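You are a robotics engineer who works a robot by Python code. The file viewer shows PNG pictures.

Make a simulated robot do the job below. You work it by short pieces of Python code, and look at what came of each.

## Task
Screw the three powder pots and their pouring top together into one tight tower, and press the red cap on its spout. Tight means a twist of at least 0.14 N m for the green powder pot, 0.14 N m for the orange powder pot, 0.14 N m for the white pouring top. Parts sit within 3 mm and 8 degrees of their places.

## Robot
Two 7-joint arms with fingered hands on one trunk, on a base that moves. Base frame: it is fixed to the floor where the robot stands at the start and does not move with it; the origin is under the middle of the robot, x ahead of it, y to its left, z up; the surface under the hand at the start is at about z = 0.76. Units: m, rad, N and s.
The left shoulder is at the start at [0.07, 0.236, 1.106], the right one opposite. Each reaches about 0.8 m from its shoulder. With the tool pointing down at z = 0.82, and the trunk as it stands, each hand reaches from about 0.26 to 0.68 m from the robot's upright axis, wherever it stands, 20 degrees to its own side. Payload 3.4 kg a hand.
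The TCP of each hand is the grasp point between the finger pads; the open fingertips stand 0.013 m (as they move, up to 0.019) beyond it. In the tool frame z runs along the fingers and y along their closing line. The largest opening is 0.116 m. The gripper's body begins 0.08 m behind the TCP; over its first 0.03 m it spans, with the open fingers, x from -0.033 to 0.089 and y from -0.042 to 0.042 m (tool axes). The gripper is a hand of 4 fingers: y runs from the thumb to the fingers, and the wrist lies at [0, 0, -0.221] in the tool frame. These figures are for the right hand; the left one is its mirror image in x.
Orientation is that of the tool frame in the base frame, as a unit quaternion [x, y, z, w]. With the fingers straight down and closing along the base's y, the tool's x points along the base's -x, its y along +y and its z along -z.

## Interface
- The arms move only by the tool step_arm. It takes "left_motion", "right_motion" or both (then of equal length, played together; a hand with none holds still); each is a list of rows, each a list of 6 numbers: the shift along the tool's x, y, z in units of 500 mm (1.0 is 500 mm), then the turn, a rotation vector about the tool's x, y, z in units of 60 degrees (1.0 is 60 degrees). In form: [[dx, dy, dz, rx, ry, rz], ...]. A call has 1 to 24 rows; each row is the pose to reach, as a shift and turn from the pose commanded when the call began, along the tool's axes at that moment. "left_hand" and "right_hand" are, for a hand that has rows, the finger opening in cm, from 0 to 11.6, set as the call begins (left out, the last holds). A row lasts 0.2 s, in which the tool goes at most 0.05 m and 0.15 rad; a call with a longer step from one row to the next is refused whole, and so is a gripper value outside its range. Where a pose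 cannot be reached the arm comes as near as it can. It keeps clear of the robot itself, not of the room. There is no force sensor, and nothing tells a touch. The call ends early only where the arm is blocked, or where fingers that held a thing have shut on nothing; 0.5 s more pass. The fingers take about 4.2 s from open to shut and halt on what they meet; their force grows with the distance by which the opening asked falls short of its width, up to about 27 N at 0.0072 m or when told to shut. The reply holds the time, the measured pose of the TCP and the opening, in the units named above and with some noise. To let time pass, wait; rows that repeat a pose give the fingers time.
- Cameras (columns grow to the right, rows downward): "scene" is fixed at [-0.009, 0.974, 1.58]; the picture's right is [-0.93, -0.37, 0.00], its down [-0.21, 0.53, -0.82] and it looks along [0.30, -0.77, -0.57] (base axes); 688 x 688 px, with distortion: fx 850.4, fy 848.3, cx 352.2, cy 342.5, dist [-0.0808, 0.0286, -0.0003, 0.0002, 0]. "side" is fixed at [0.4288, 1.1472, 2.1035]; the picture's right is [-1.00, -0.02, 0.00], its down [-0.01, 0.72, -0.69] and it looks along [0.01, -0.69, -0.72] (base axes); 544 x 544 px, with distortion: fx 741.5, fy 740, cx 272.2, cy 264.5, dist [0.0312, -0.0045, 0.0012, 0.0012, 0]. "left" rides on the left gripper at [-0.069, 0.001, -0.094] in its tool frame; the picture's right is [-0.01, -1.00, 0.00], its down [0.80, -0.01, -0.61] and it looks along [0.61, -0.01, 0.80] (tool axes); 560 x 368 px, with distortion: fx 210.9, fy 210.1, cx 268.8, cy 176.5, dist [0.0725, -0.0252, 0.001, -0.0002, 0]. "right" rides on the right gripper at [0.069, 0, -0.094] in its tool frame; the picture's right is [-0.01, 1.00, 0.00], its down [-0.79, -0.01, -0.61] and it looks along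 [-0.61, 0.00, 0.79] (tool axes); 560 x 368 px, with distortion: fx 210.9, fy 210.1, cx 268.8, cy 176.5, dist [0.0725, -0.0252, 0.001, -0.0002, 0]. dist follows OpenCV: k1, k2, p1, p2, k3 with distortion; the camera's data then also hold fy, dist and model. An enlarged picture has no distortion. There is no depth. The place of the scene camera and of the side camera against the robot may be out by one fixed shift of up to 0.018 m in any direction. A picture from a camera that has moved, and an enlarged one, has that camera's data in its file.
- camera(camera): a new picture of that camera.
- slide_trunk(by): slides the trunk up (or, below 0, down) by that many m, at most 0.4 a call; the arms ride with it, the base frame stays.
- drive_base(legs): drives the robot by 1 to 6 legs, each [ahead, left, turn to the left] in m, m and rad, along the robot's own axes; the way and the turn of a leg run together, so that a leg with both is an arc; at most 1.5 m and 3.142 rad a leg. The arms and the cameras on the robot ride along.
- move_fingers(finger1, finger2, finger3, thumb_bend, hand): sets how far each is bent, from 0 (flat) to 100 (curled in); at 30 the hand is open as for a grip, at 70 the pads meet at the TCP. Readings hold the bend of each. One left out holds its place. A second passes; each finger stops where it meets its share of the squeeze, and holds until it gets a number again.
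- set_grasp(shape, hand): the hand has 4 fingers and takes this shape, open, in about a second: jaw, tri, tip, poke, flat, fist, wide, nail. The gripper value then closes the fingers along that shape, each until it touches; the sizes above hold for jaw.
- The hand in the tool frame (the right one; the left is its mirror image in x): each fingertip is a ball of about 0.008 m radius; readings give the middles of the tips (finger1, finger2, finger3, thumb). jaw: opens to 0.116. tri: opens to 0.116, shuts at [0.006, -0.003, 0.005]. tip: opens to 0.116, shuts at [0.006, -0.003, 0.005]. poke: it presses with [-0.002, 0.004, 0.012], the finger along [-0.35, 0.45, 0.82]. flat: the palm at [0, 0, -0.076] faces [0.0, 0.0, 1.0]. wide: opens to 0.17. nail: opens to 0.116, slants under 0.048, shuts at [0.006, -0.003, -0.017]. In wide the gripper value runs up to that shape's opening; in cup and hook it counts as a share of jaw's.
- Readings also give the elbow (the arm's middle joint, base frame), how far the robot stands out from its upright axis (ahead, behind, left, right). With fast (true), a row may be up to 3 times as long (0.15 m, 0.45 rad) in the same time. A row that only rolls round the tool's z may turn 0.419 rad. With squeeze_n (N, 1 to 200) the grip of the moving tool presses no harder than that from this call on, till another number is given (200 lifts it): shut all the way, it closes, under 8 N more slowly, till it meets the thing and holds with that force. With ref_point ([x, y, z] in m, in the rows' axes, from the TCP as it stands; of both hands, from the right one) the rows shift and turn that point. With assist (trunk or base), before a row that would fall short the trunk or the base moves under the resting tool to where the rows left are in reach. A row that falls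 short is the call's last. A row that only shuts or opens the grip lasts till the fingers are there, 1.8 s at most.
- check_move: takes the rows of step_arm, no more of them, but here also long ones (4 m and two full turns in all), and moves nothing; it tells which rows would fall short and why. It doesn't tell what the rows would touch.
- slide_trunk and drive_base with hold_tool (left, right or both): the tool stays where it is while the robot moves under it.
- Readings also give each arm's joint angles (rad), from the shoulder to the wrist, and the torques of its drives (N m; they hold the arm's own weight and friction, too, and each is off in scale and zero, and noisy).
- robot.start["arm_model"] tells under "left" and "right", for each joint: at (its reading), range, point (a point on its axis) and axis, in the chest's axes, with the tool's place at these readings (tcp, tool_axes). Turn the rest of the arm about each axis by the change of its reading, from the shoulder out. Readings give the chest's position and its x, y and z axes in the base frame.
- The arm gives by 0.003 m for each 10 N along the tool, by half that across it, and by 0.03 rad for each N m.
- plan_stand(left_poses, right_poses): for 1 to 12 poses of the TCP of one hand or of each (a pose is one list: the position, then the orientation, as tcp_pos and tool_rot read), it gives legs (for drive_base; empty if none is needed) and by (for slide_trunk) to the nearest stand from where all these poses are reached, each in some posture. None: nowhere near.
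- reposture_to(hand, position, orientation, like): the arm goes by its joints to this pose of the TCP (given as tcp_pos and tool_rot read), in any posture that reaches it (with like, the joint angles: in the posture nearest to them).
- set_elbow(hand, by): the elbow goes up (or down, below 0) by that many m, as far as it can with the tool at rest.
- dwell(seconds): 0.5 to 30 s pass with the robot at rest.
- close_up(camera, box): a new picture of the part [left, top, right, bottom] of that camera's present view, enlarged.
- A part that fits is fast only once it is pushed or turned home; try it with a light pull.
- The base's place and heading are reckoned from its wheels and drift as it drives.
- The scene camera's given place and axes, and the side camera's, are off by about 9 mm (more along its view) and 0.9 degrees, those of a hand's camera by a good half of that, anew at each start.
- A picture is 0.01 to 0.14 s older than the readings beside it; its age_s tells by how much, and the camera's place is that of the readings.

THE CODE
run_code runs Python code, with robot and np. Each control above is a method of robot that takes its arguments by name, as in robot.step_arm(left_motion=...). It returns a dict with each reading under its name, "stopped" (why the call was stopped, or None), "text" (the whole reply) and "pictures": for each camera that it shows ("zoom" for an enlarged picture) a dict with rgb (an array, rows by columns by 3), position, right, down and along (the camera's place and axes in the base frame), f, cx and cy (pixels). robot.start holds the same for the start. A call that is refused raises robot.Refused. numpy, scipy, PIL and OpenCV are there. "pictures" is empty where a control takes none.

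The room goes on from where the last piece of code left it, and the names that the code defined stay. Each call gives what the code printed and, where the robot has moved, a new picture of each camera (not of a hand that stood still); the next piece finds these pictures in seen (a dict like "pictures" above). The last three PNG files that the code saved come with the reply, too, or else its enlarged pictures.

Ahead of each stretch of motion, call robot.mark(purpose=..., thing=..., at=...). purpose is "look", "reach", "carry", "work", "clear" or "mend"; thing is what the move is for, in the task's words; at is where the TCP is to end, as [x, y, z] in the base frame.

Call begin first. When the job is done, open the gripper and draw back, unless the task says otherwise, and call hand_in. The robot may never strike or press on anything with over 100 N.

Request:
begin()

```text
The code runs in /workdir/runs/start0.
t: 0.0
left_tcp_pos: [0.4904, 0.2102, 1.0164]
left_tool_rot: [0.0, 1.0, 0.0, -0.001]
left_gripper_width: 0.1158
left_shape: jaw
left_bend: [30.0, 30.0, 30.0, 30.0]
left_fingertips: [[-0.0189, 0.0663, 0.0052], [0.0191, 0.0656, 0.0051], [0.0193, -0.0656, 0.0048], [-0.019, -0.0661, 0.0055]]
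left_joint angles: [1.559, 0.759, -1.145, 1.634, -1.555, 1.986, -0.695]
left_joint torques: [11.9, 0.6, 5.63, -0.63, 0.11, -0.04, 0.05]
left_elbow: [0.2875, 0.4023, 1.1131]
right_tcp_pos: [0.4209, -0.2199, 1.0431]
right_tool_rot: [0.0, 1.0, 0.001, 0.0]
right_gripper_width: 0.116
right_shape: jaw
right_bend: [30.0, 30.0, 30.0, 30.0]
right_fingertips: [[0.0181, 0.0666, 0.0048], [-0.0186, 0.066, 0.0051], [-0.0194, -0.066, 0.0046], [0.0198, -0.0658, 0.0048]]
right_joint angles: [-0.33, 2.501, 0.552, 1.902, -0.733, 1.339, 2.225]
right_joint torques: [9.33, 2.9, 3.14, -4.04, -0.01, -0.08, 0.05]
right_elbow: [0.167, -0.3891, 1.314]
trunk travel left (down, up): [-0.613, 0.327]
robot x, y, heading: [0.0036, 0.0024, -0.001]
stands out: [0.585, 0.263, 0.48, 0.464]
chest position: [0.0037, 0.0002, 1.1071]
chest axes: [[1.0, 0.0, -0.0026], [0.0, 1.0, 0.0], [0.0026, 0.0, 1.0]]
at 0 s; pictures: scene, right, left, side
```

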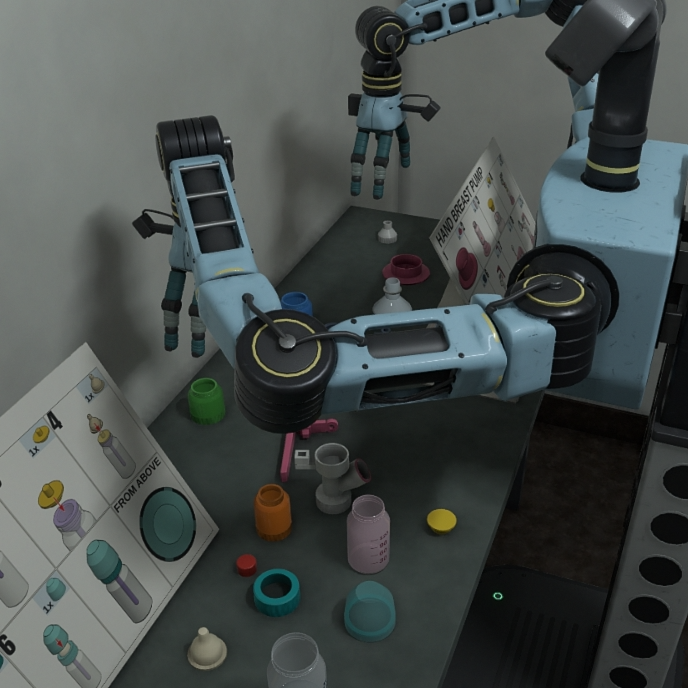

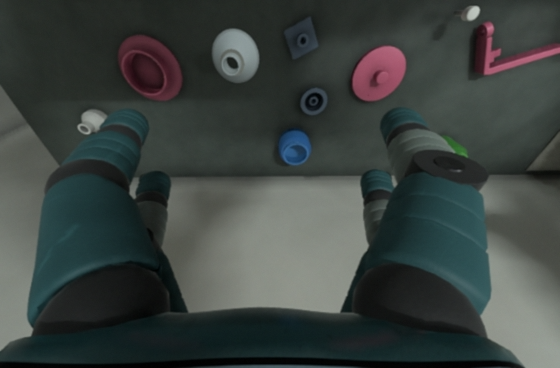

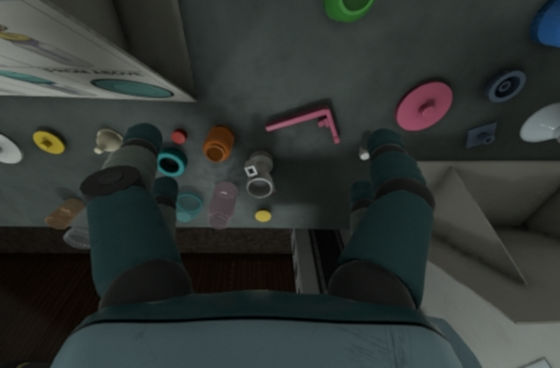

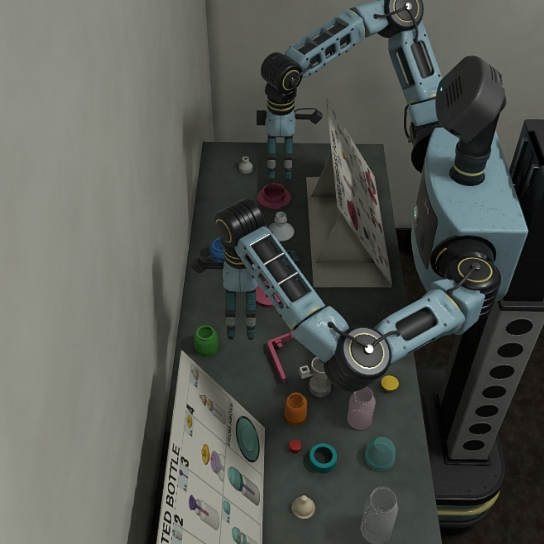

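```python
import json
print({k:(v if k not in('pictures','text') else None) for k,v in robot.start.items()})
from PIL import Image
def save(p,name):
    Image.fromarray(p['rgb']).save(name)
for k,p in robot.start['pictures'].items():
    print(k,{a:b for a,b in p.items() if a!='rgb'})
r=robot.close_up(camera='scene',box=[170,350,470,650])
save(r['pictures']['zoom'],'a.png')
print({a:b for a,b in r['pictures']['zoom'].items() if a!='rgb'}, r['pictures']['zoom']['rgb'].shape)
r=robot.close_up(camera='side',box=[180,130,400,350])
save(r['pictures']['zoom'],'b.png')
r=robot.close_up(camera='side',box=[180,320,400,540])
save(r['pictures']['zoom'],'c.png')
```

```text
{'stopped': None, 'text': None, 't': 0.0, 'left_tcp_pos': [0.4904, 0.2102, 1.0164], 'left_tool_rot': [0.0, 1.0, 0.0, -0.001], 'left_gripper_width': 0.1158, 'left_shape': 'jaw', 'left_bend': [30.0, 30.0, 30.0, 30.0], 'left_fingertips': [[-0.0189, 0.0663, 0.0052], [0.0191, 0.0656, 0.0051], [0.0193, -0.0656, 0.0048], [-0.019, -0.0661, 0.0055]], 'left_joint angles': [1.559, 0.759, -1.145, 1.634, -1.555, 1.986, -0.695], 'left_joint torques': [11.9, 0.6, 5.63, -0.63, 0.11, -0.04, 0.05], 'left_elbow': [0.2875, 0.4023, 1.1131], 'right_tcp_pos': [0.4209, -0.2199, 1.0431], 'right_tool_rot': [0.0, 1.0, 0.001, 0.0], 'right_gripper_width': 0.116, 'right_shape': 'jaw', 'right_bend': [30.0, 30.0, 30.0, 30.0], 'right_fingertips': [[0.0181, 0.0666, 0.0048], [-0.0186, 0.066, 0.0051], [-0.0194, -0.066, 0.0046], [0.0198, -0.0658, 0.0048]], 'right_joint angles': [-0.33, 2.501, 0.552, 1.902, -0.733, 1.339, 2.225], 'right_joint torques': [9.33, 2.9, 3.14, -4.04, -0.01, -0.08, 0.05], 'right_elbow': [0.167, -0.3891, 1.314], 'trunk travel left (down, up)': [-0.613, 0.327], 'robot x, y, heading': [0.0036, 0.0024, -0.001], 'stands out': [0.585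, 0.263, 0.48, 0.464], 'chest position': [0.0037, 0.0002, 1.1071], 'chest axes': [[1.0, 0.0, -0.0026], [0.0, 1.0, 0.0], [0.0026, 0.0, 1.0]], 'pictures': None, 'arm_model': {'left': {'at': [1.55823, 0.75852, -1.14494, 1.63293, -1.55456, 1.98671, -0.69516], 'range': [[-1.15192, 2.96706], [-0.40143, 2.56563], [-2.56563, 2.56563], [0.03491, 2.51327], [-2.86234, 2.86234], [-2.00713, 2.00713], [-3.00197, 3.00197]], 'point': [[0.0671, 0.1692, 0.0003], [0.0671, 0.2361, 0.0003], [0.1266, 0.2925, -0.0003], [0.2837, 0.4052, 0.01], [0.3623, 0.3555, 0.0499], [0.4829, 0.2105, 0.1338], [0.4831, 0.2105, 0.0788]], 'axis': [[0.0, -1.0, 0.0], [0.01, 0.0, 1.0], [-0.7258, -0.6879, 0.0072], [0.275, -0.2998, -0.9135], [-0.5842, 0.7025, -0.4064], [0.768, 0.6405, 0.0032], [-0.0041, 0.0, 1.0]], 'slides': [False, False, False, False, False, False, False], 'tcp': [0.4838, 0.2105, -0.0876], 'tool_axes': [[-1.0, 0.0001, -0.0041], [0.0001, 1.0, 0.0], [0.0041, 0.0, -1.0]]}, 'right': {'at': [-0.32934, 2.50158, 0.55135, 1.90223, -0.73339, 1.33902, 2.22512], 'range': [[-1.15192, 2.96706], [-0.40143, 2.56563], [-2.56563, 2.56563], [0.03491, 2.51327], [-2.86234, 2.86234], [-2.00713, 2.00713], [-3.00197, 3.00197]], 'point': [[0.0671, -0.1692, 0.0003], [0.0671, -0.2361, 0.0003], [0.0882, -0.2851, 0.0626], [0.1635, -0.3874, 0.2087], [0.2541, -0.3422, 0.2076], [0.4138, -0.2202, 0.1611], [0.4141, -0.2201, 0.1061]], 'axis': [[0.0, -1.0, 0.0], [-0.9471, 0.0, 0.3209], [0.2574, -0.5973, 0.7596], [-0.3328, 0.6832, 0.6499], [0.7741, 0.5916, -0.2254], [-0.6077, 0.7941, -0.0029], [0.0053, 0.0004, -1.0]], 'slides': [False, False, False, False, False, False, False], 'tcp': [0.415, -0.2201, -0.0603], 'tool_axes': [[-1.0, 0.0011, -0.0053], [0.0011, 1.0, 0.0004], [0.0053, 0.0004, -1.0]]}}}
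scene {'position': array([-0.009,  0.974,  1.58 ]), 'right': array([-0.9295, -0.3689,  0.    ]), 'down': array([-0.2088,  0.5261, -0.8244]), 'along': array([ 0.3041, -0.7663, -0.566 ]), 'f': 850.4, 'cx': 352.2, 'cy': 342.5, 'fy': 848.3, 'dist': array([-0.0808,  0.0286, -0.0003,  0.0002,  0.    ]), 'model': 'radial', 'age_s': 0.092}
right {'position': array([ 0.3529, -0.2187,  1.1386]), 'right': array([0.0107, 0.9999, 0.001 ]), 'down': array([ 0.7943, -0.0091,  0.6074]), 'along': array([ 0.6073, -0.0057, -0.7944]), 'f': 210.9, 'cx': 268.8, 'cy': 176.5, 'fy': 210.1, 'dist': array([ 0.0725, -0.0252,  0.001 , -0.0002,  0.    ]), 'model': 'radial', 'age_s': 0.103}
left {'position': array([0.5566, 0.2113, 1.1102]), 'right': array([ 0.0097, -1.    ,  0.    ]), 'down': array([-0.7934, -0.0077,  0.6088]), 'along': array([-0.6088, -0.0059, -0.7934]), 'f': 210.9, 'cx': 268.8, 'cy': 176.5, 'fy': 210.1, 'dist': array([ 0.0725, -0.0252,  0.001 , -0.0002,  0.    ]), 'model': 'radial', 'age_s': 0.119}
side {'position': array([0.4288, 1.1472, 2.1035]), 'right': array([-0.9998, -0.0177,  0.    ]), 'down': array([-0.0127,  0.7198, -0.6941]), 'along': array([ 0.0123, -0.694 , -0.7199]), 'f': 741.5, 'cx': 272.2, 'cy': 264.5, 'fy': 740.0, 'dist': array([ 0.0312, -0.0045,  0.0012,  0.0012,  0.    ]), 'model': 'radial', 'age_s': 0.097}
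{'position': array([-0.009,  0.974,  1.58 ]), 'right': array([-0.9295, -0.3689,  0.    ]), 'down': array([-0.2088,  0.5261, -0.8244]), 'along': array([ 0.3041, -0.7663, -0.566 ]), 'f': 1916.9, 'cx': 417.9, 'cy': -17.1, 'age_s': 0.092} (688, 688, 3)
at 0 s; pictures: a.png, b.png, c.png
```

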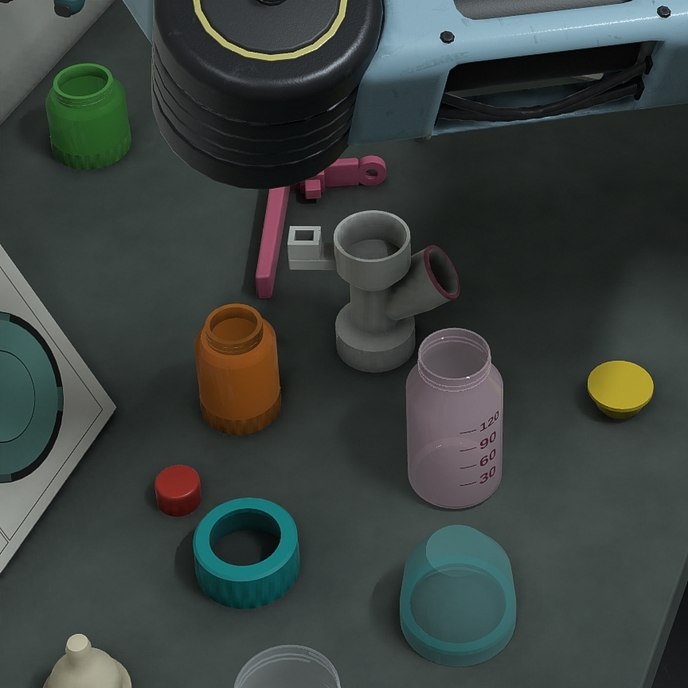

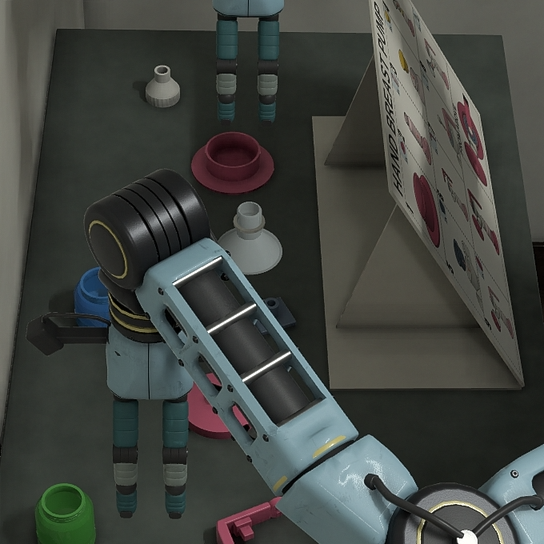

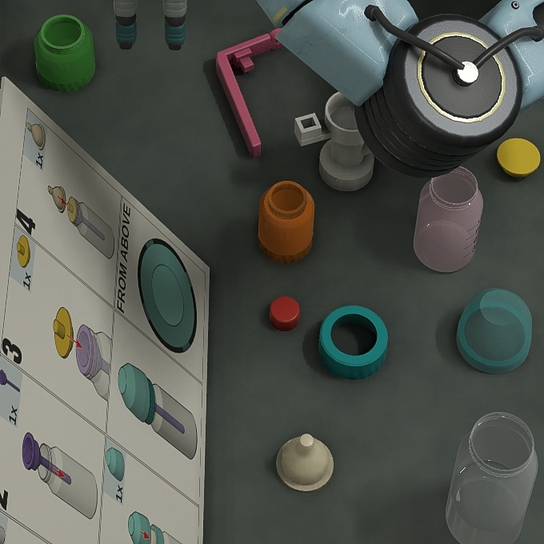

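```python
Z={}
def zoom(cam,cx,cy,h,name=None):
    r=robot.close_up(camera=cam,box=[cx-h,cy-h,cx+h,cy+h])
    p=r['pictures']['zoom']
    if name: Z[name]=p
    return p
def montage(ps,name,cols=2):
    ims=[p['rgb'] if isinstance(p,dict) else p for p in ps]
    h=max(i.shape[0] for i in ims); w=max(i.shape[1] for i in ims)
    rows=(len(ims)+cols-1)//cols
    M=np.zeros((rows*h,cols*w,3),np.uint8)
    for k,i in enumerate(ims):
        M[(k//cols)*h:(k//cols)*h+i.shape[0],(k%cols)*w:(k%cols)*w+i.shape[1]]=i
    Image.fromarray(M).save(name)
montage([zoom('scene',206,400,40,'sc_g'),zoom('scene',273,512,40,'sc_o'),zoom('scene',296,305,40,'sc_b'),zoom('scene',387,232,40,'sc_w')],'a.png')
montage([zoom('side',206,339,32,'si_g'),zoom('side',295,408,32,'si_o'),zoom('side',217,250,32,'si_b'),zoom('side',245,165,32,'si_w')],'b.png')
montage([zoom('scene',246,565,40,'sc_r'),zoom('side',295,445,32,'si_r')],'c.png')
for k,p in Z.items(): print(k,p['f'],p['cx'],p['cy'],p['rgb'].shape)
```

```text
sc_g 7240.1 1593.6 -149.2 (688, 688, 3)
sc_o 7195.3 1018.0 -1100.9 (688, 688, 3)
sc_b 7285.4 826.1 666.3 (688, 688, 3)
sc_w 7262.7 45.7 1292.1 (688, 688, 3)
si_g 6296.7 833.7 -361.1 (544, 544, 3)
si_o 6304.9 78.5 -948.1 (544, 544, 3)
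si_b 6288.6 739.9 395.5 (544, 544, 3)
si_w 6288.6 502.6 1117.3 (544, 544, 3)
sc_r 7121.9 1240.8 -1538.9 (688, 688, 3)
si_r 6313.0 78.6 -1263.1 (544, 544, 3)
at 0 s; pictures: a.png, b.png, c.png
```

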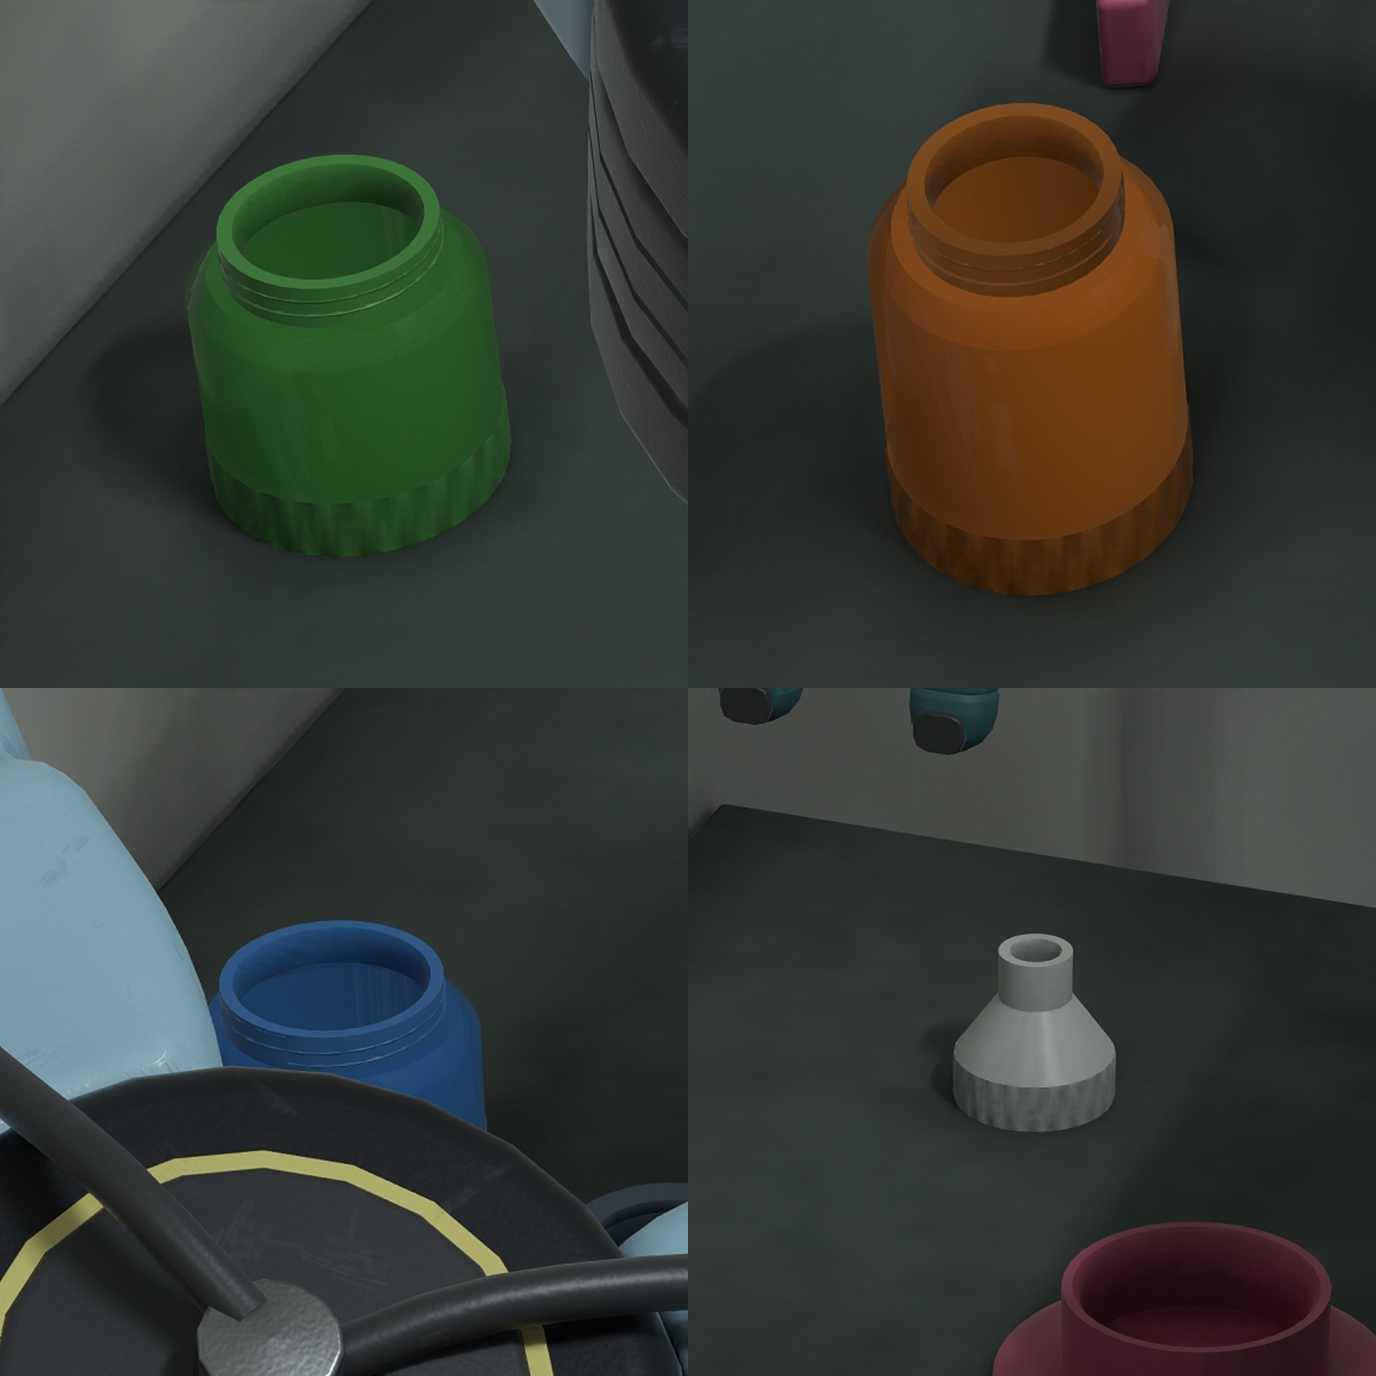

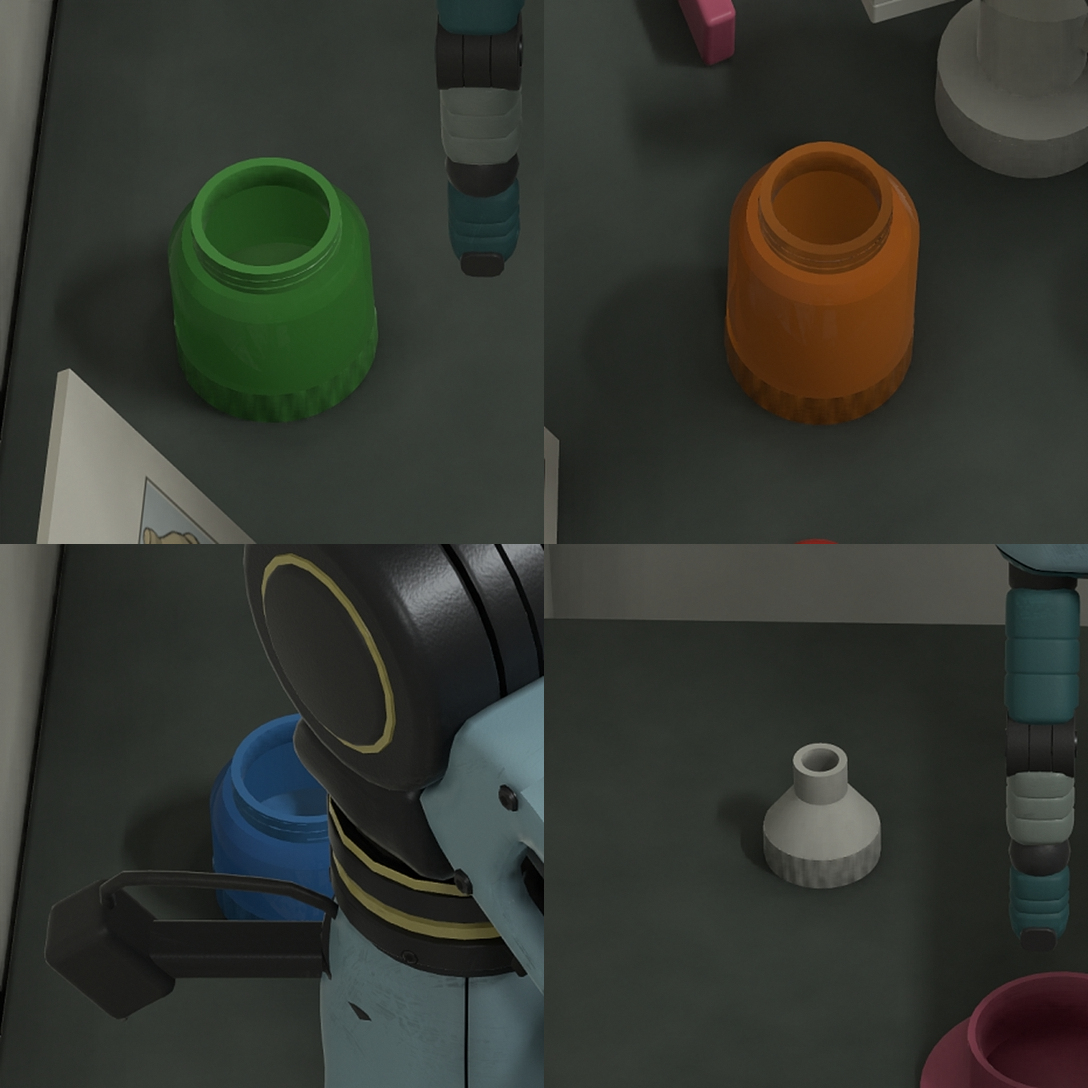

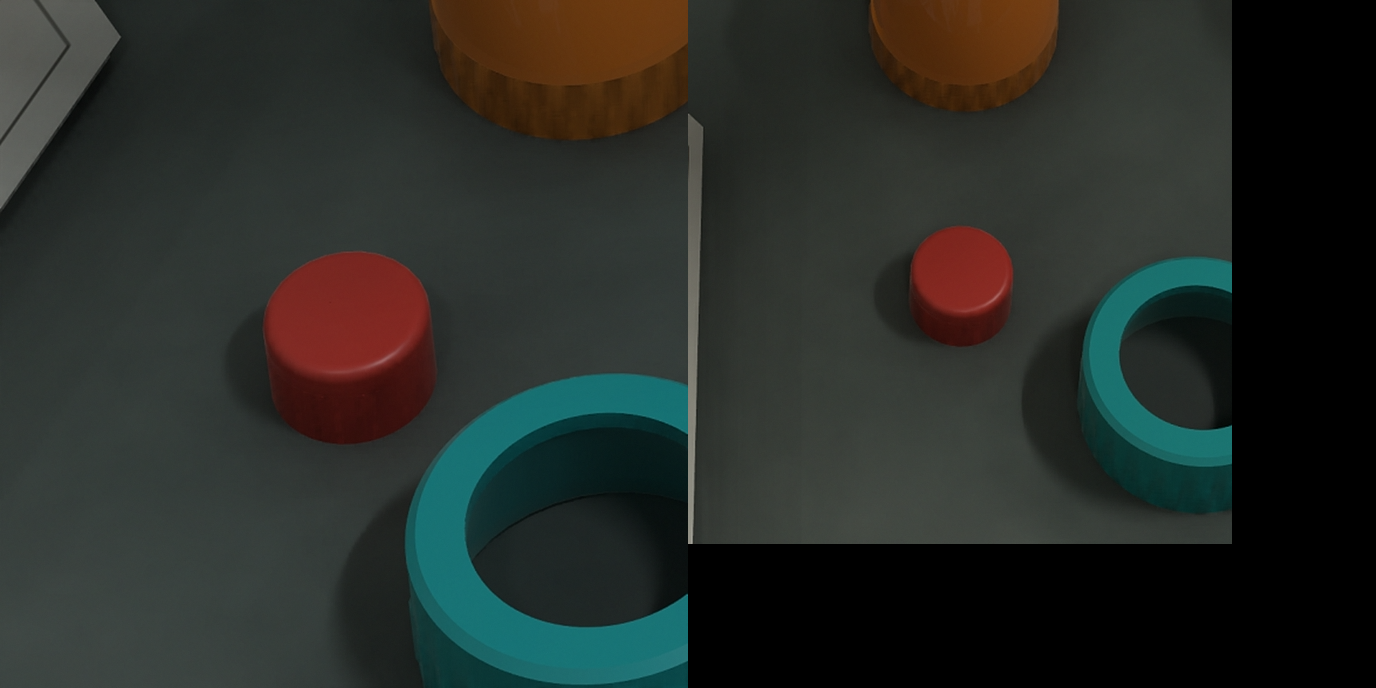

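```python
def zoomb(cam,box,name=None):
    r=robot.close_up(camera=cam,box=box)
    p=r['pictures']['zoom']
    if name: Z[name]=p
    return p
montage([zoomb('right',[245,115,345,181],'r_b'),zoomb('right',[45,90,145,156],'r_w'),zoomb('right',[0,0,280,184],'r_l'),zoomb('right',[280,0,560,184],'r_r')],'a.png')
montage([zoomb('left',[150,110,250,176],'l_o'),zoomb('left',[300,0,400,66],'l_g'),zoomb('left',[0,50,280,234],'l_l'),zoomb('left',[280,0,560,184],'l_r')],'b.png')
for k,p in Z.items(): print(k,p['f'],p['cx'],p['cy'],p['rgb'].shape)
```

```text
sc_g 7240.1 1593.6 -149.2 (688, 688, 3)
sc_o 7195.3 1018.0 -1100.9 (688, 688, 3)
sc_b 7285.4 826.1 666.3 (688, 688, 3)
sc_w 7262.7 45.7 1292.1 (688, 688, 3)
si_g 6296.7 833.7 -361.1 (544, 544, 3)
si_o 6304.9 78.5 -948.1 (544, 544, 3)
si_b 6288.6 739.9 395.5 (544, 544, 3)
si_w 6288.6 502.6 1117.3 (544, 544, 3)
sc_r 7121.9 1240.8 -1538.9 (688, 688, 3)
si_r 6313.0 78.6 -1263.1 (544, 544, 3)
r_b 1180.7 135.1 343.7 (369, 560, 3)
r_w 1204.7 1233.3 482.5 (369, 560, 3)
r_l 435.4 535.6 353.4 (369, 560, 3)
r_r 428.6 -21.1 353.6 (369, 560, 3)
l_o 1182.2 658.6 371.8 (369, 560, 3)
l_g 1220.1 -174.4 990.2 (369, 560, 3)
l_l 428.0 528.8 252.5 (369, 560, 3)
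l_r 428.6 -21.1 353.6 (369, 560, 3)
at 0 s; pictures: a.png, b.png
```

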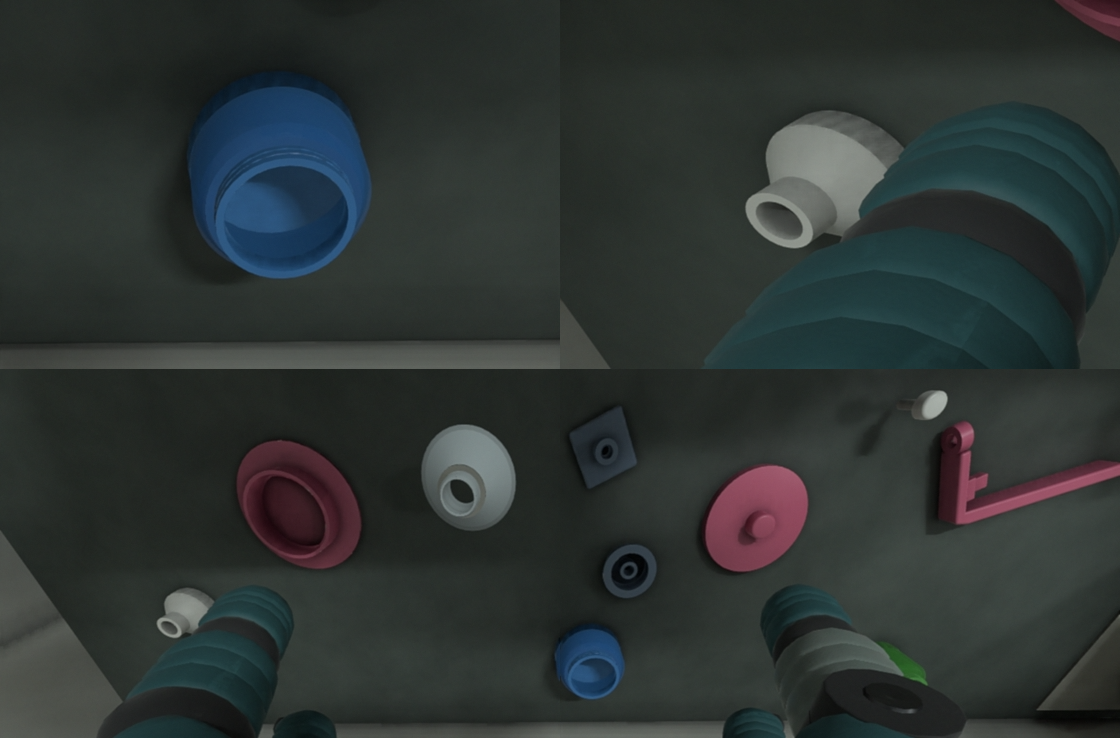

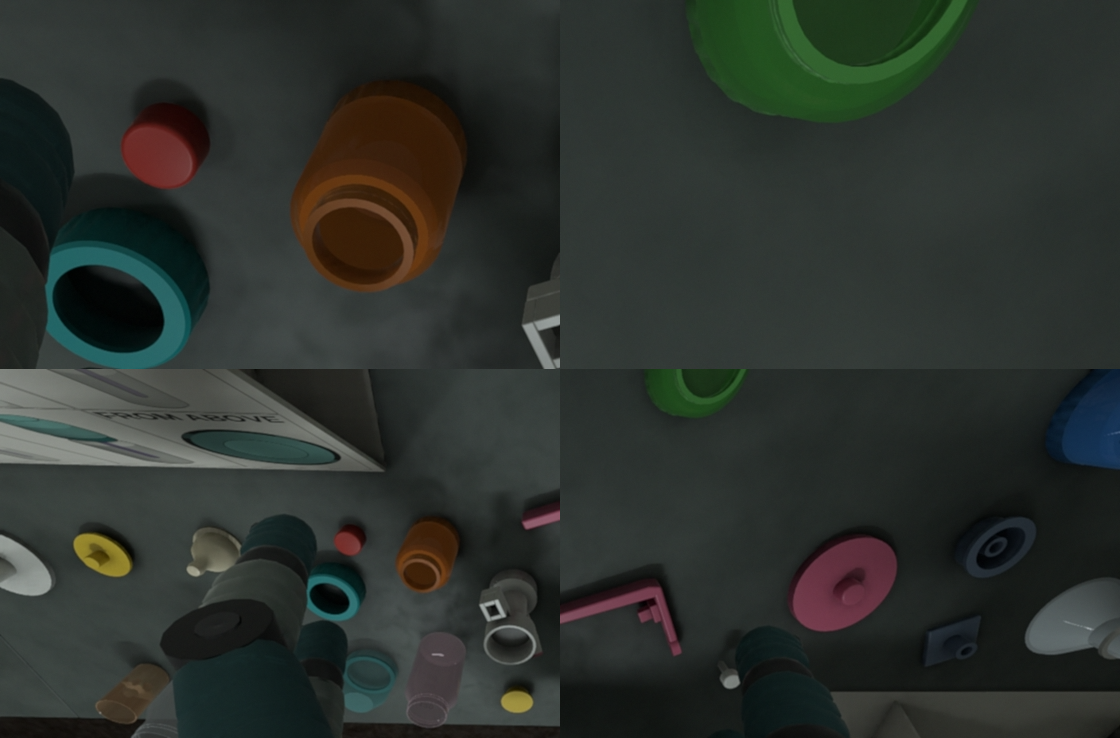

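```python
import cv2
from scipy.spatial.transform import Rotation as Rot
from scipy.optimize import least_squares
def camR(p):
    M=np.array([p['right'],p['down'],p['along']]).T
    U,_,Vt=np.linalg.svd(M); return U@Vt
def ray(p,u,v):
    if 'dist' in p and p.get('dist') is not None:
        K=np.array([[p['f'],0,p['cx']],[0,p['fy'],p['cy']],[0,0,1]])
        x,y=cv2.undistortPoints(np.array([[[u,v]]],float),K,np.array(p['dist']))[0,0]
    else:
        x,y=(u-p['cx'])/p['f'],(v-p['cy'])/p['f']
    d=camR(p)@np.array([x,y,1]); return np.array(p['position']),d/np.linalg.norm(d)
def proj(p,X):
    X=np.atleast_2d(X); c=(X-p['position'])@camR(p)
    x,y=c[:,0]/c[:,2],c[:,1]/c[:,2]
    if 'dist' in p and p.get('dist') is not None:
        k1,k2,p1,p2,k3=p['dist']; r2=x*x+y*y; s=1+k1*r2+k2*r2*r2
        x,y=x*s+2*p1*x*y+p2*(r2+2*x*x),y*s+p1*(r2+2*y*y)+2*p2*x*y
        return np.c_[p['f']*x+p['cx'],p['fy']*y+p['cy']]
    return np.c_[p['f']*x+p['cx'],p['f']*y+p['cy']]
def tri(obs):
    A=np.zeros((3,3));b=np.zeros(3);rs=[]
    for p,u,v in obs:
        o,d=ray(p,u,v);M=np.eye(3)-np.outer(d,d);A+=M;b+=M@o;rs.append((o,M))
    X=np.linalg.solve(A,b)
    return X,[round(float(np.linalg.norm(M@(X-o))),4) for o,M in rs]
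def onz(p,u,v,z):
    o,d=ray(p,u,v);return o+d*(z-o[2])/d[2]
np.set_printoptions(precision=4,suppress=True,linewidth=150)
P={'g':[('sc_g',328,221),('si_g',265,215)],
'o':[('sc_o',327,179),('si_o',281,198),('l_o',362,245)],
'b':[('sc_b',332,290),('si_b',297,223),('r_b',286,218)],
'w':[('sc_w',348,262),('si_w',276,216),('r_w',219,221)],
'r':[('sc_r',347,312),('si_r',273,268),('l_o',158,154)]}
for k,o in P.items():
    X,e=tri([(Z[n],u,v) for n,u,v in o]);print(k,X,e)
    if len(o)>2:
        for i in range(3):
            X,e=tri([(Z[n],u,v) for j,(n,u,v) in enumerate(o) if j!=i]);print('   ',X,e)
```

```text
g [0.6012 0.0742 0.7659] [0.0027, 0.0027]
o [0.3826 0.2916 0.8179] [0.0098, 0.0126, 0.0051]
    [0.3906 0.294  0.8295] [0.006, 0.006]
    [0.3743 0.2937 0.8165] [0.0028, 0.0028]
    [0.393  0.2593 0.7763] [0.0032, 0.0032]
b [ 0.5681 -0.1753  0.7964] [0.0109, 0.0158, 0.0081]
    [ 0.574  -0.1728  0.7962] [0.0111, 0.0111]
    [ 0.556  -0.1707  0.8014] [0.0023, 0.0023]
    [ 0.5866 -0.2292  0.7554] [0.0048, 0.0048]
w [ 0.529  -0.5681  0.7655] [0.0076, 0.0079, 0.0072]
    [ 0.5344 -0.5761  0.7545] [0.0061, 0.0061]
    [ 0.5138 -0.5403  0.786 ] [0.001, 0.001]
    [ 0.5352 -0.5938  0.7529] [0.0053, 0.0053]
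r [0.3839 0.3659 0.7669] [0.0103, 0.0124, 0.0049]
    [0.3911 0.3672 0.777 ] [0.0062, 0.0062]
    [0.3761 0.3683 0.7661] [0.0038, 0.0038]
    [0.3945 0.3351 0.7212] [0.0026, 0.0026]
at 0 s; pictures: none, as the robot has not moved
```

```python
for i in range(4):
    r=robot.camera(camera='left')
    print({k:v for k,v in r.items() if k not in('pictures','text')})
    p=r['pictures']['left'];print(p['position'],p['along'],p['right'])
print(r['text'])
montage([zoom('scene',185,290,75,'sc_L'),zoom('scene',390,135,75,'sc_R')],'a.png')
montage([zoom('side',232,290,55,'si_L'),zoom('side',285,130,55,'si_R')],'b.png')
print([m for m in dir(robot) if not m.startswith('_')])
```

```text
{'stopped': None, 'taken': ''}
[0.5566 0.2113 1.1102] [-0.6088 -0.0059 -0.7934] [ 0.0097 -1.      0.    ]
{'stopped': None, 'taken': ''}
[0.5566 0.2113 1.1102] [-0.6088 -0.0059 -0.7934] [ 0.0097 -1.      0.    ]
{'stopped': None, 'taken': ''}
[0.5566 0.2113 1.1102] [-0.6088 -0.0059 -0.7934] [ 0.0097 -1.      0.    ]
{'stopped': None, 'taken': ''}
[0.5566 0.2113 1.1102] [-0.6088 -0.0059 -0.7934] [ 0.0097 -1.      0.    ]
taken
['Refused', 'start']
at 0 s; pictures: a.png, b.png
```

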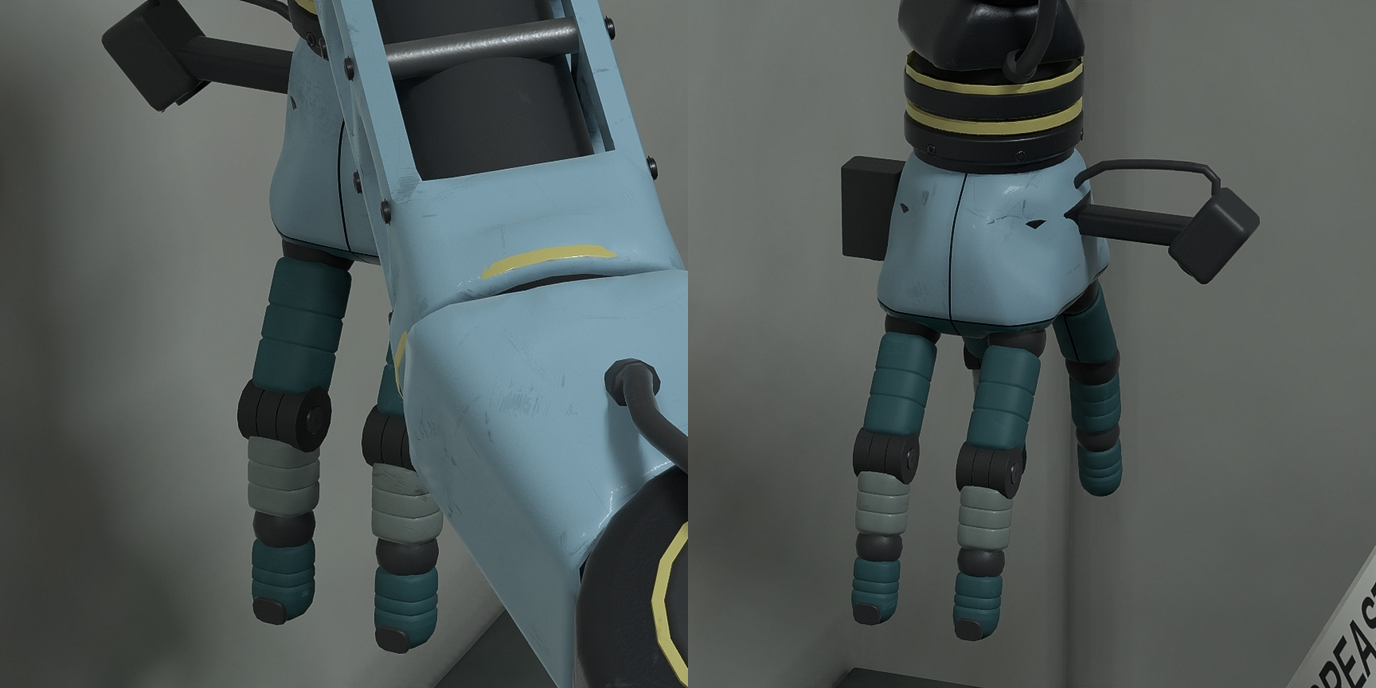

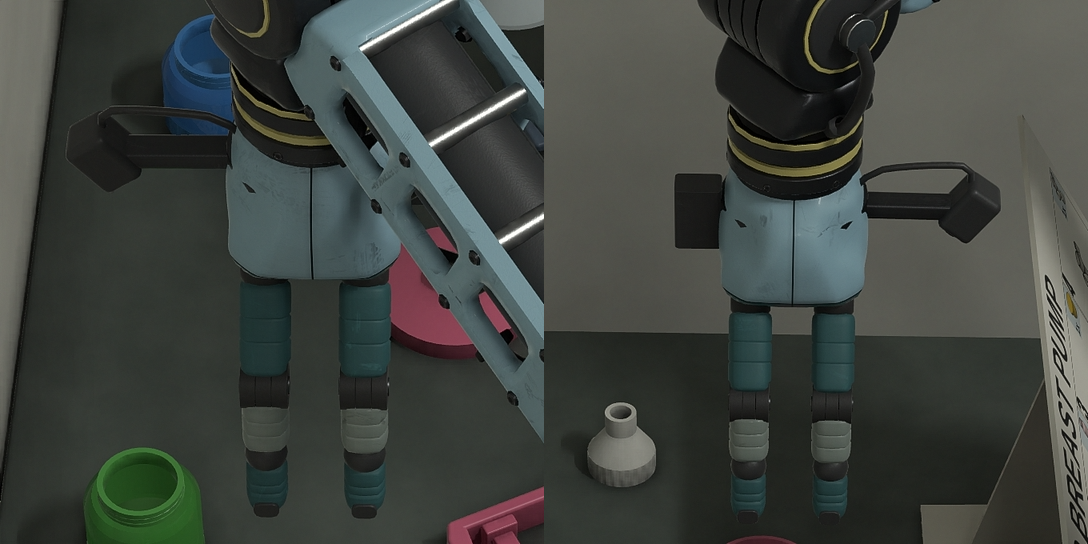

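```python
S0=robot.start
def pose(r,h): return np.array(r[h+'_tcp_pos']),Rot.from_quat(r[h+'_tool_rot']).as_matrix()
def draw(p,pts,col=(255,0,0),rad=3,im=None):
    im=p['rgb'].copy() if im is None else im
    for u,v in proj(p,pts):
        if abs(u)<5000 and abs(v)<5000: cv2.circle(im,(int(round(u*16)),int(round(v*16))),int(rad*16),col,1,cv2.LINE_AA,4)
    return im
def bright(im,g=0.6): return (255*(im/255.)**g).astype(np.uint8)
ims=[]
for cam in('scene','side'):
    ims=[]
    for h in('left','right'):
        t,R=pose(S0,h);T=t+np.array(S0[h+'_fingertips'])@R.T
        uv=proj(S0['pictures'][cam],T[:2]).mean(0)
        p=zoom(cam,int(uv[0]),int(uv[1])-10,45 if cam=='scene' else 35,cam[:2]+'_t'+h[0])
        d=np.linalg.norm(T[0]-p['position'])
        ims.append(draw(p,T,rad=0.008*p['f']/d,im=bright(p['rgb'])))
        print(cam,h,proj(p,T),0.008*p['f']/d)
    montage(ims,'a.png' if cam=='scene' else 'b.png')
ims=[]
for h in('left','right'):
    t,R=pose(S0,h);T=t+np.array(S0[h+'_fingertips'])@R.T
    for box in([80,90,240,230],[320,90,480,230]):
        p=zoomb(h,box,h[0]+'_t%d'%box[0])
        im=bright(p['rgb'])
        for X in T:
            o=p['position'];d=X-o;L=np.linalg.norm(d);d/=L
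            a=np.cross(d,[0,0,1]);a/=np.linalg.norm(a);b=np.cross(d,a)
            th=np.linspace(0,2*np.pi,40)
            im=draw(p,X+0.008*(np.outer(np.cos(th),a)+np.outer(np.sin(th),b)),rad=0.5,im=im)
        ims.append(im)
montage(ims,'c.png')
```

```text
scene left [[243.6103 399.5732]
 [455.8221 446.6886]
 [848.8668  42.7032]
 [654.0121   3.2425]] 49.502406939000856
scene right [[433.4024 441.0218]
 [265.4741 413.4528]
 [484.3296 180.0939]
 [653.3369 206.8573]] 39.012538242730415
side left [[198.2548 356.7978]
 [355.4325 356.2498]
 [372.0729 -44.2355]
 [223.6557 -45.559 ]] 32.90648229663246
side right [[341.6586 352.619 ]
 [215.1249 350.6835]
 [217.9335  74.9515]
 [346.0314  77.2466]] 27.387659414331992
at 0 s; pictures: a.png, b.png, c.png
```

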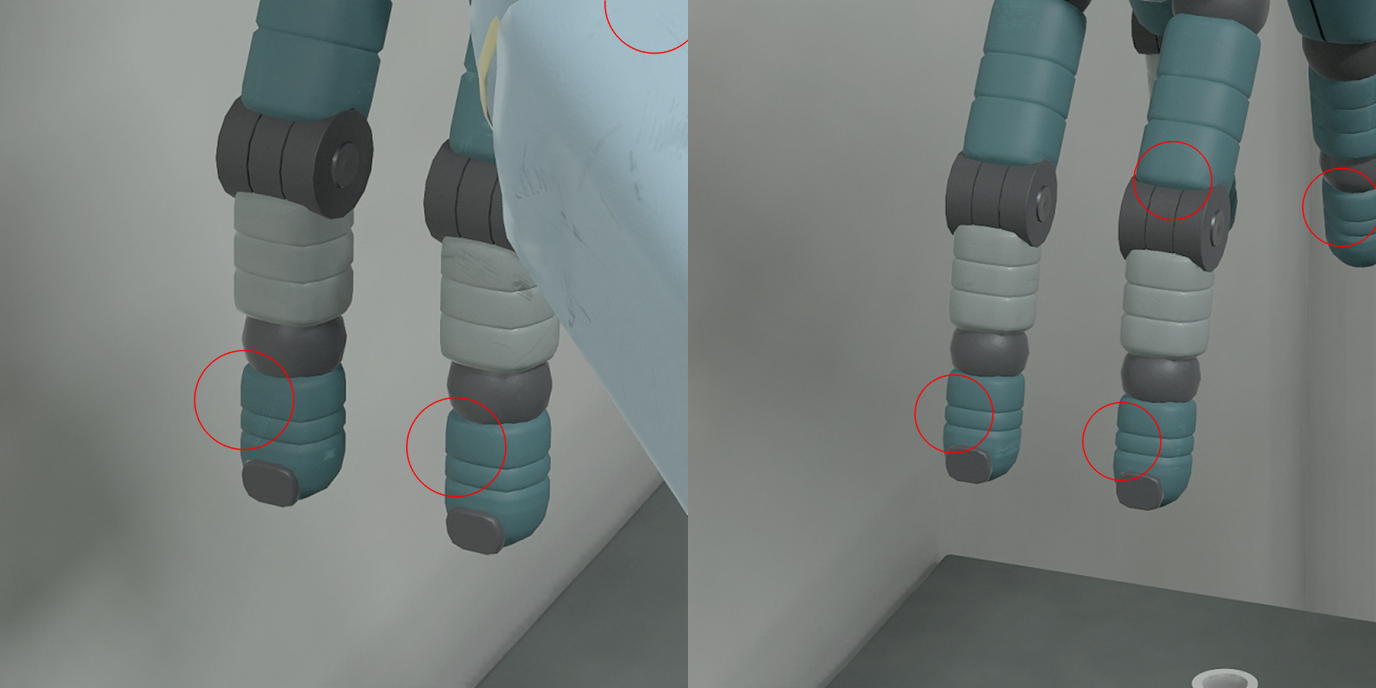

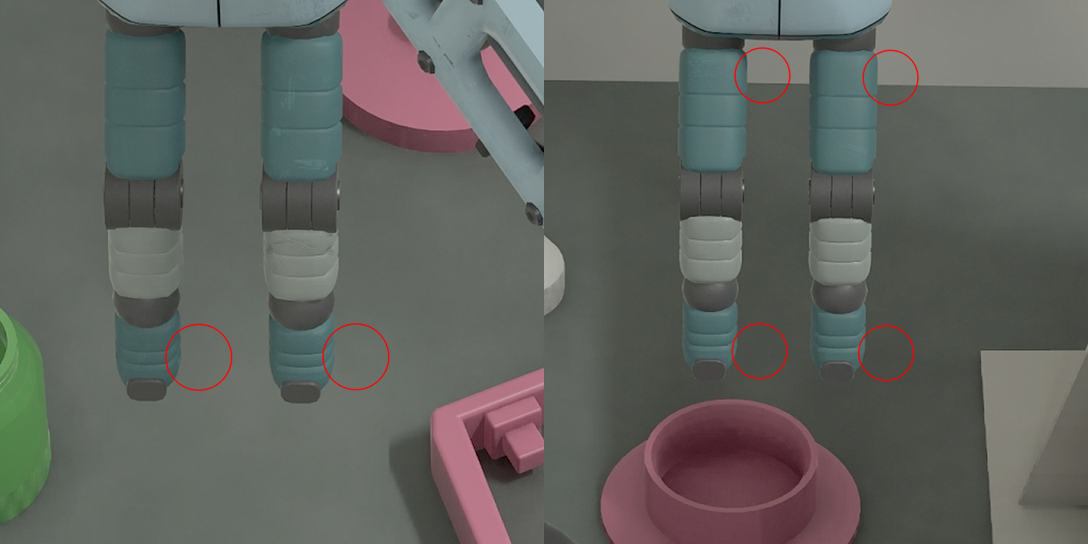

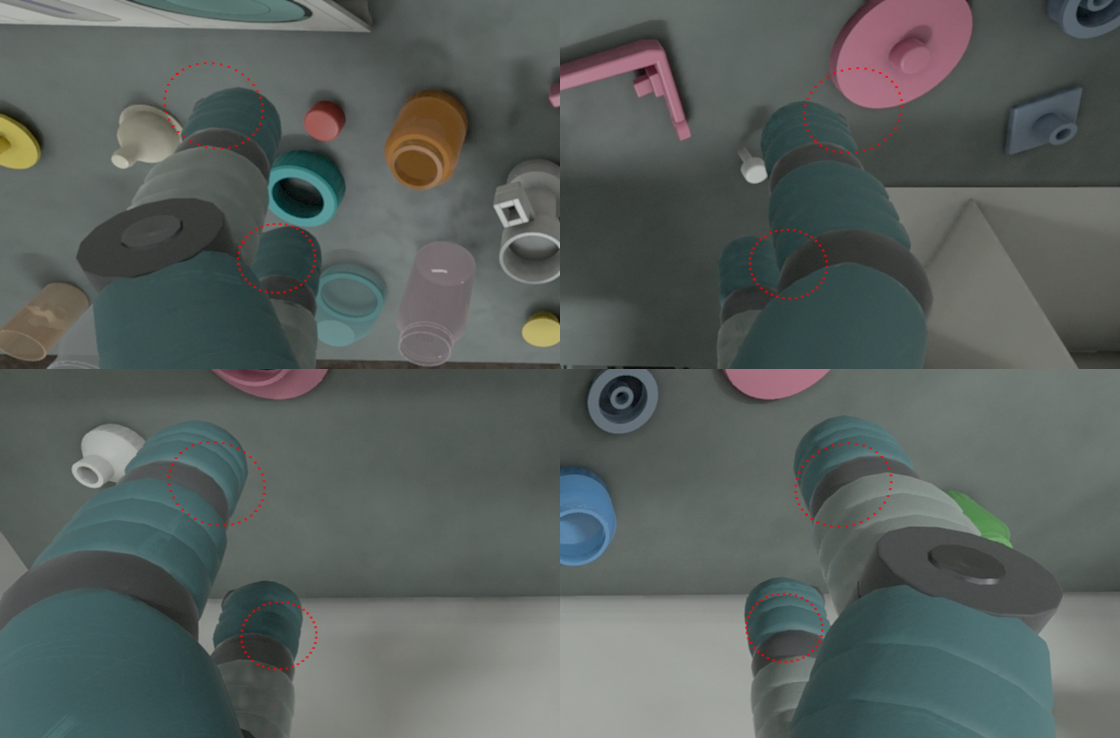

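```python
from scipy.ndimage import map_coordinates, gaussian_filter
def edges(p,uv,nrm,w,sig=1.0):
    key='_g%.1f'%sig
    if key not in p: p[key]=[gaussian_filter((p['rgb'][...,c]/255.)**0.7*255,sig) for c in range(3)]
    s=np.arange(-w,w+.01,0.25);out=[];H,W=p['rgb'].shape[:2]
    for (u,v),n in zip(uv,nrm):
        if not(w+1<u<W-w-2 and w+1<v<H-w-2): continue
        U,V=u+s*n[0],v+s*n[1]
        prof=np.array([map_coordinates(g,[V,U],order=1) for g in p[key]])
        g=np.linalg.norm(prof[:,4:]-prof[:,:-4],axis=0);k=g.argmax()
        if 0<k<len(g)-1 and g[k]>1.0: out.append((U[k+2],V[k+2]))
    return np.array(out)
def circ(c,r,th): return np.c_[c[0]+r*np.cos(th),c[1]+r*np.sin(th),np.full(len(th),c[2])]
def rays(p,E):
    d=np.c_[(E[:,0]-p['cx'])/p['f'],(E[:,1]-p['cy'])/p['f'],np.ones(len(E))]@camR(p).T
    return d/np.linalg.norm(d,axis=1)[:,None]
def circ_res(o,d,c,r):
    # distance of the rays from a level circle, in m, across the view
    t=(c[2]-o[2])/d[:,2];X=o+d*t[:,None];v=X[:,:2]-c[:2];L=np.linalg.norm(v,axis=1);n=np.c_[v/L[:,None],np.zeros(len(L))]
    tg=np.c_[-n[:,1],n[:,0],np.zeros(len(L))];m=np.cross(tg,d);m/=np.linalg.norm(m,axis=1)[:,None]
    return (L-r)*np.abs((m*n).sum(1))
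def fitcirc(p,c,r,arcs=((-180,180),),ws=(6,4,3),fixr=False):
    c=np.array(c,float);a0=np.arctan2(*(p['position'][:2]-c[:2])[::-1])
    th=a0+np.radians(np.concatenate([np.arange(a,b,4.) for a,b in arcs]))
    for w in ws:
        uv=proj(p,circ(c,r,th));tg=proj(p,circ(c,r,th+1e-3))-uv;tg/=np.linalg.norm(tg,axis=1)[:,None]
        E=edges(p,uv,np.c_[tg[:,1],-tg[:,0]],w);d=rays(p,E);sc=p['f']/np.linalg.norm(c-p['position'])
        s=least_squares(lambda x:circ_res(p['position'],d,np.r_[x[:2],c[2]],r if fixr else x[2])*sc,[c[0],c[1],r],loss='cauchy',f_scale=1.0,x_scale=1e-3)
        c[:2]=s.x[:2];r=r if fixr else s.x[2]
    ok=np.abs(s.fun)<1.5
    return c,r,E[ok],ok.mean()
OB=[]
def addc(img,name,u,v,rpx,z,arcs=((-180,180),),r=None,ws=(6,4,3)):
    p=Z[img];c=onz(p,u,v,z)
    if r is None: r=rpx/p['f']*((c-p['position'])@p['along'])
    c,r,E,q=fitcirc(p,c,r,arcs,ws)
    OB[:]=[o for o in OB if not(o[0]==img and o[1]==name)];OB.append((img,name,E));print(img,name,c,round(r,4),len(E),round(q,2))
def show(imgs,name,cols=2):
    L=[]
    for n in imgs:
        im=bright(Z[n]['rgb'],0.7).copy()
        for o in OB:
            if o[0]==n:
                for u,v in o[2]: cv2.circle(im,(int(u*16),int(v*16)),16,(255,255,0),-1,cv2.LINE_AA,4)
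        L.append(im)
    montage(L,name,cols)
N=((-75,75),)
addc('sc_g','g_top',328,221,111,0.80);addc('sc_g','g_bot',360,455,150,0.745,N,ws=(10,5,3))
addc('sc_o','o_top',327,179,108,0.81);addc('sc_o','o_bot',353,483,151,0.745,N,ws=(10,5,3))
addc('sc_b','b_top',332,290,111,0.80)
addc('sc_w','w_top',348,262,37,0.79,ws=(3,2,2));addc('sc_w','w_bot',347,407,81,0.745,N)
addc('sc_r','r_bot',354,378,82,0.745,N)
addc('si_g','g_top',265,215,75,0.80,ws=(4,3,2));addc('si_g','g_bot',277,341,101,0.745,N)
addc('si_o','o_top',281,198,67,0.81,ws=(4,3,2));addc('si_o','o_bot',276,345,93,0.745,N)
addc('si_b','b_top',301,221,72,0.80,((-170,15),),ws=(5,3,2))
addc('si_w','w_top',276,216,27,0.79,ws=(3,2,2));addc('si_w','w_bot',278,307,58,0.745,N)
addc('si_r','r_bot',273,303,50,0.745,N)
addc('r_b','b_top',286,218,72,0.80,ws=(5,3,2));addc('r_b','b_bot',276,150,88,0.745,((-65,65),),ws=(8,4,3))
addc('r_w','w_top',219,221,0,0.79,r=0.0088,ws=(4,3,2))
addc('l_o','o_top',362,245,0,0.815,r=0.0158,ws=(4,3,2))
show(['sc_g','sc_o','sc_b','sc_w','sc_r'],'a.png',3);show(['si_g','si_o','si_b','si_w','si_r'],'b.png',3);show(['r_b','r_w','l_o'],'c.png',2)
```

```text
sc_g g_top [0.5759 0.1083 0.8   ] 0.0196 89 1.0
sc_g g_bot [0.5755 0.1079 0.745 ] 0.0267 35 0.97
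sc_o o_top [0.3762 0.2853 0.81  ] 0.0161 86 0.99
sc_o o_bot [0.3755 0.2851 0.745 ] 0.0232 38 1.0
sc_b b_top [ 0.5544 -0.1711  0.8   ] 0.0229 90 1.0
sc_w w_top [ 0.5102 -0.5323  0.79  ] 0.0091 89 1.0
sc_w w_bot [ 0.5136 -0.543   0.745 ] 0.0196 38 1.0
sc_r r_bot [0.3765 0.3607 0.745 ] 0.0123 38 1.0
si_g g_top [0.5975 0.1046 0.8   ] 0.0197 87 1.0
si_g g_bot [0.5978 0.1047 0.745 ] 0.0267 35 0.97
si_o o_top [0.3948 0.2851 0.81  ] 0.0162 82 1.0
si_o o_bot [0.3952 0.285  0.745 ] 0.0233 38 1.0
si_b b_top [ 0.5814 -0.1789  0.8   ] 0.0216 33 0.97
si_w w_top [ 0.5351 -0.5394  0.79  ] 0.0091 89 1.0
si_w w_bot [ 0.5357 -0.5465  0.745 ] 0.0197 37 1.0
si_r r_bot [0.3961 0.3607 0.745 ] 0.0123 38 1.0
r_b b_top [ 0.5604 -0.1703  0.8   ] 0.0234 88 1.0
r_b b_bot [ 0.5632 -0.1698  0.745 ] 0.0313 33 1.0
r_w w_top [ 0.5129 -0.5366  0.79  ] 0.0093 89 1.0
l_o o_top [0.3754 0.297  0.815 ] 0.0159 86 1.0
at 0 s; pictures: b.png, c.png
```

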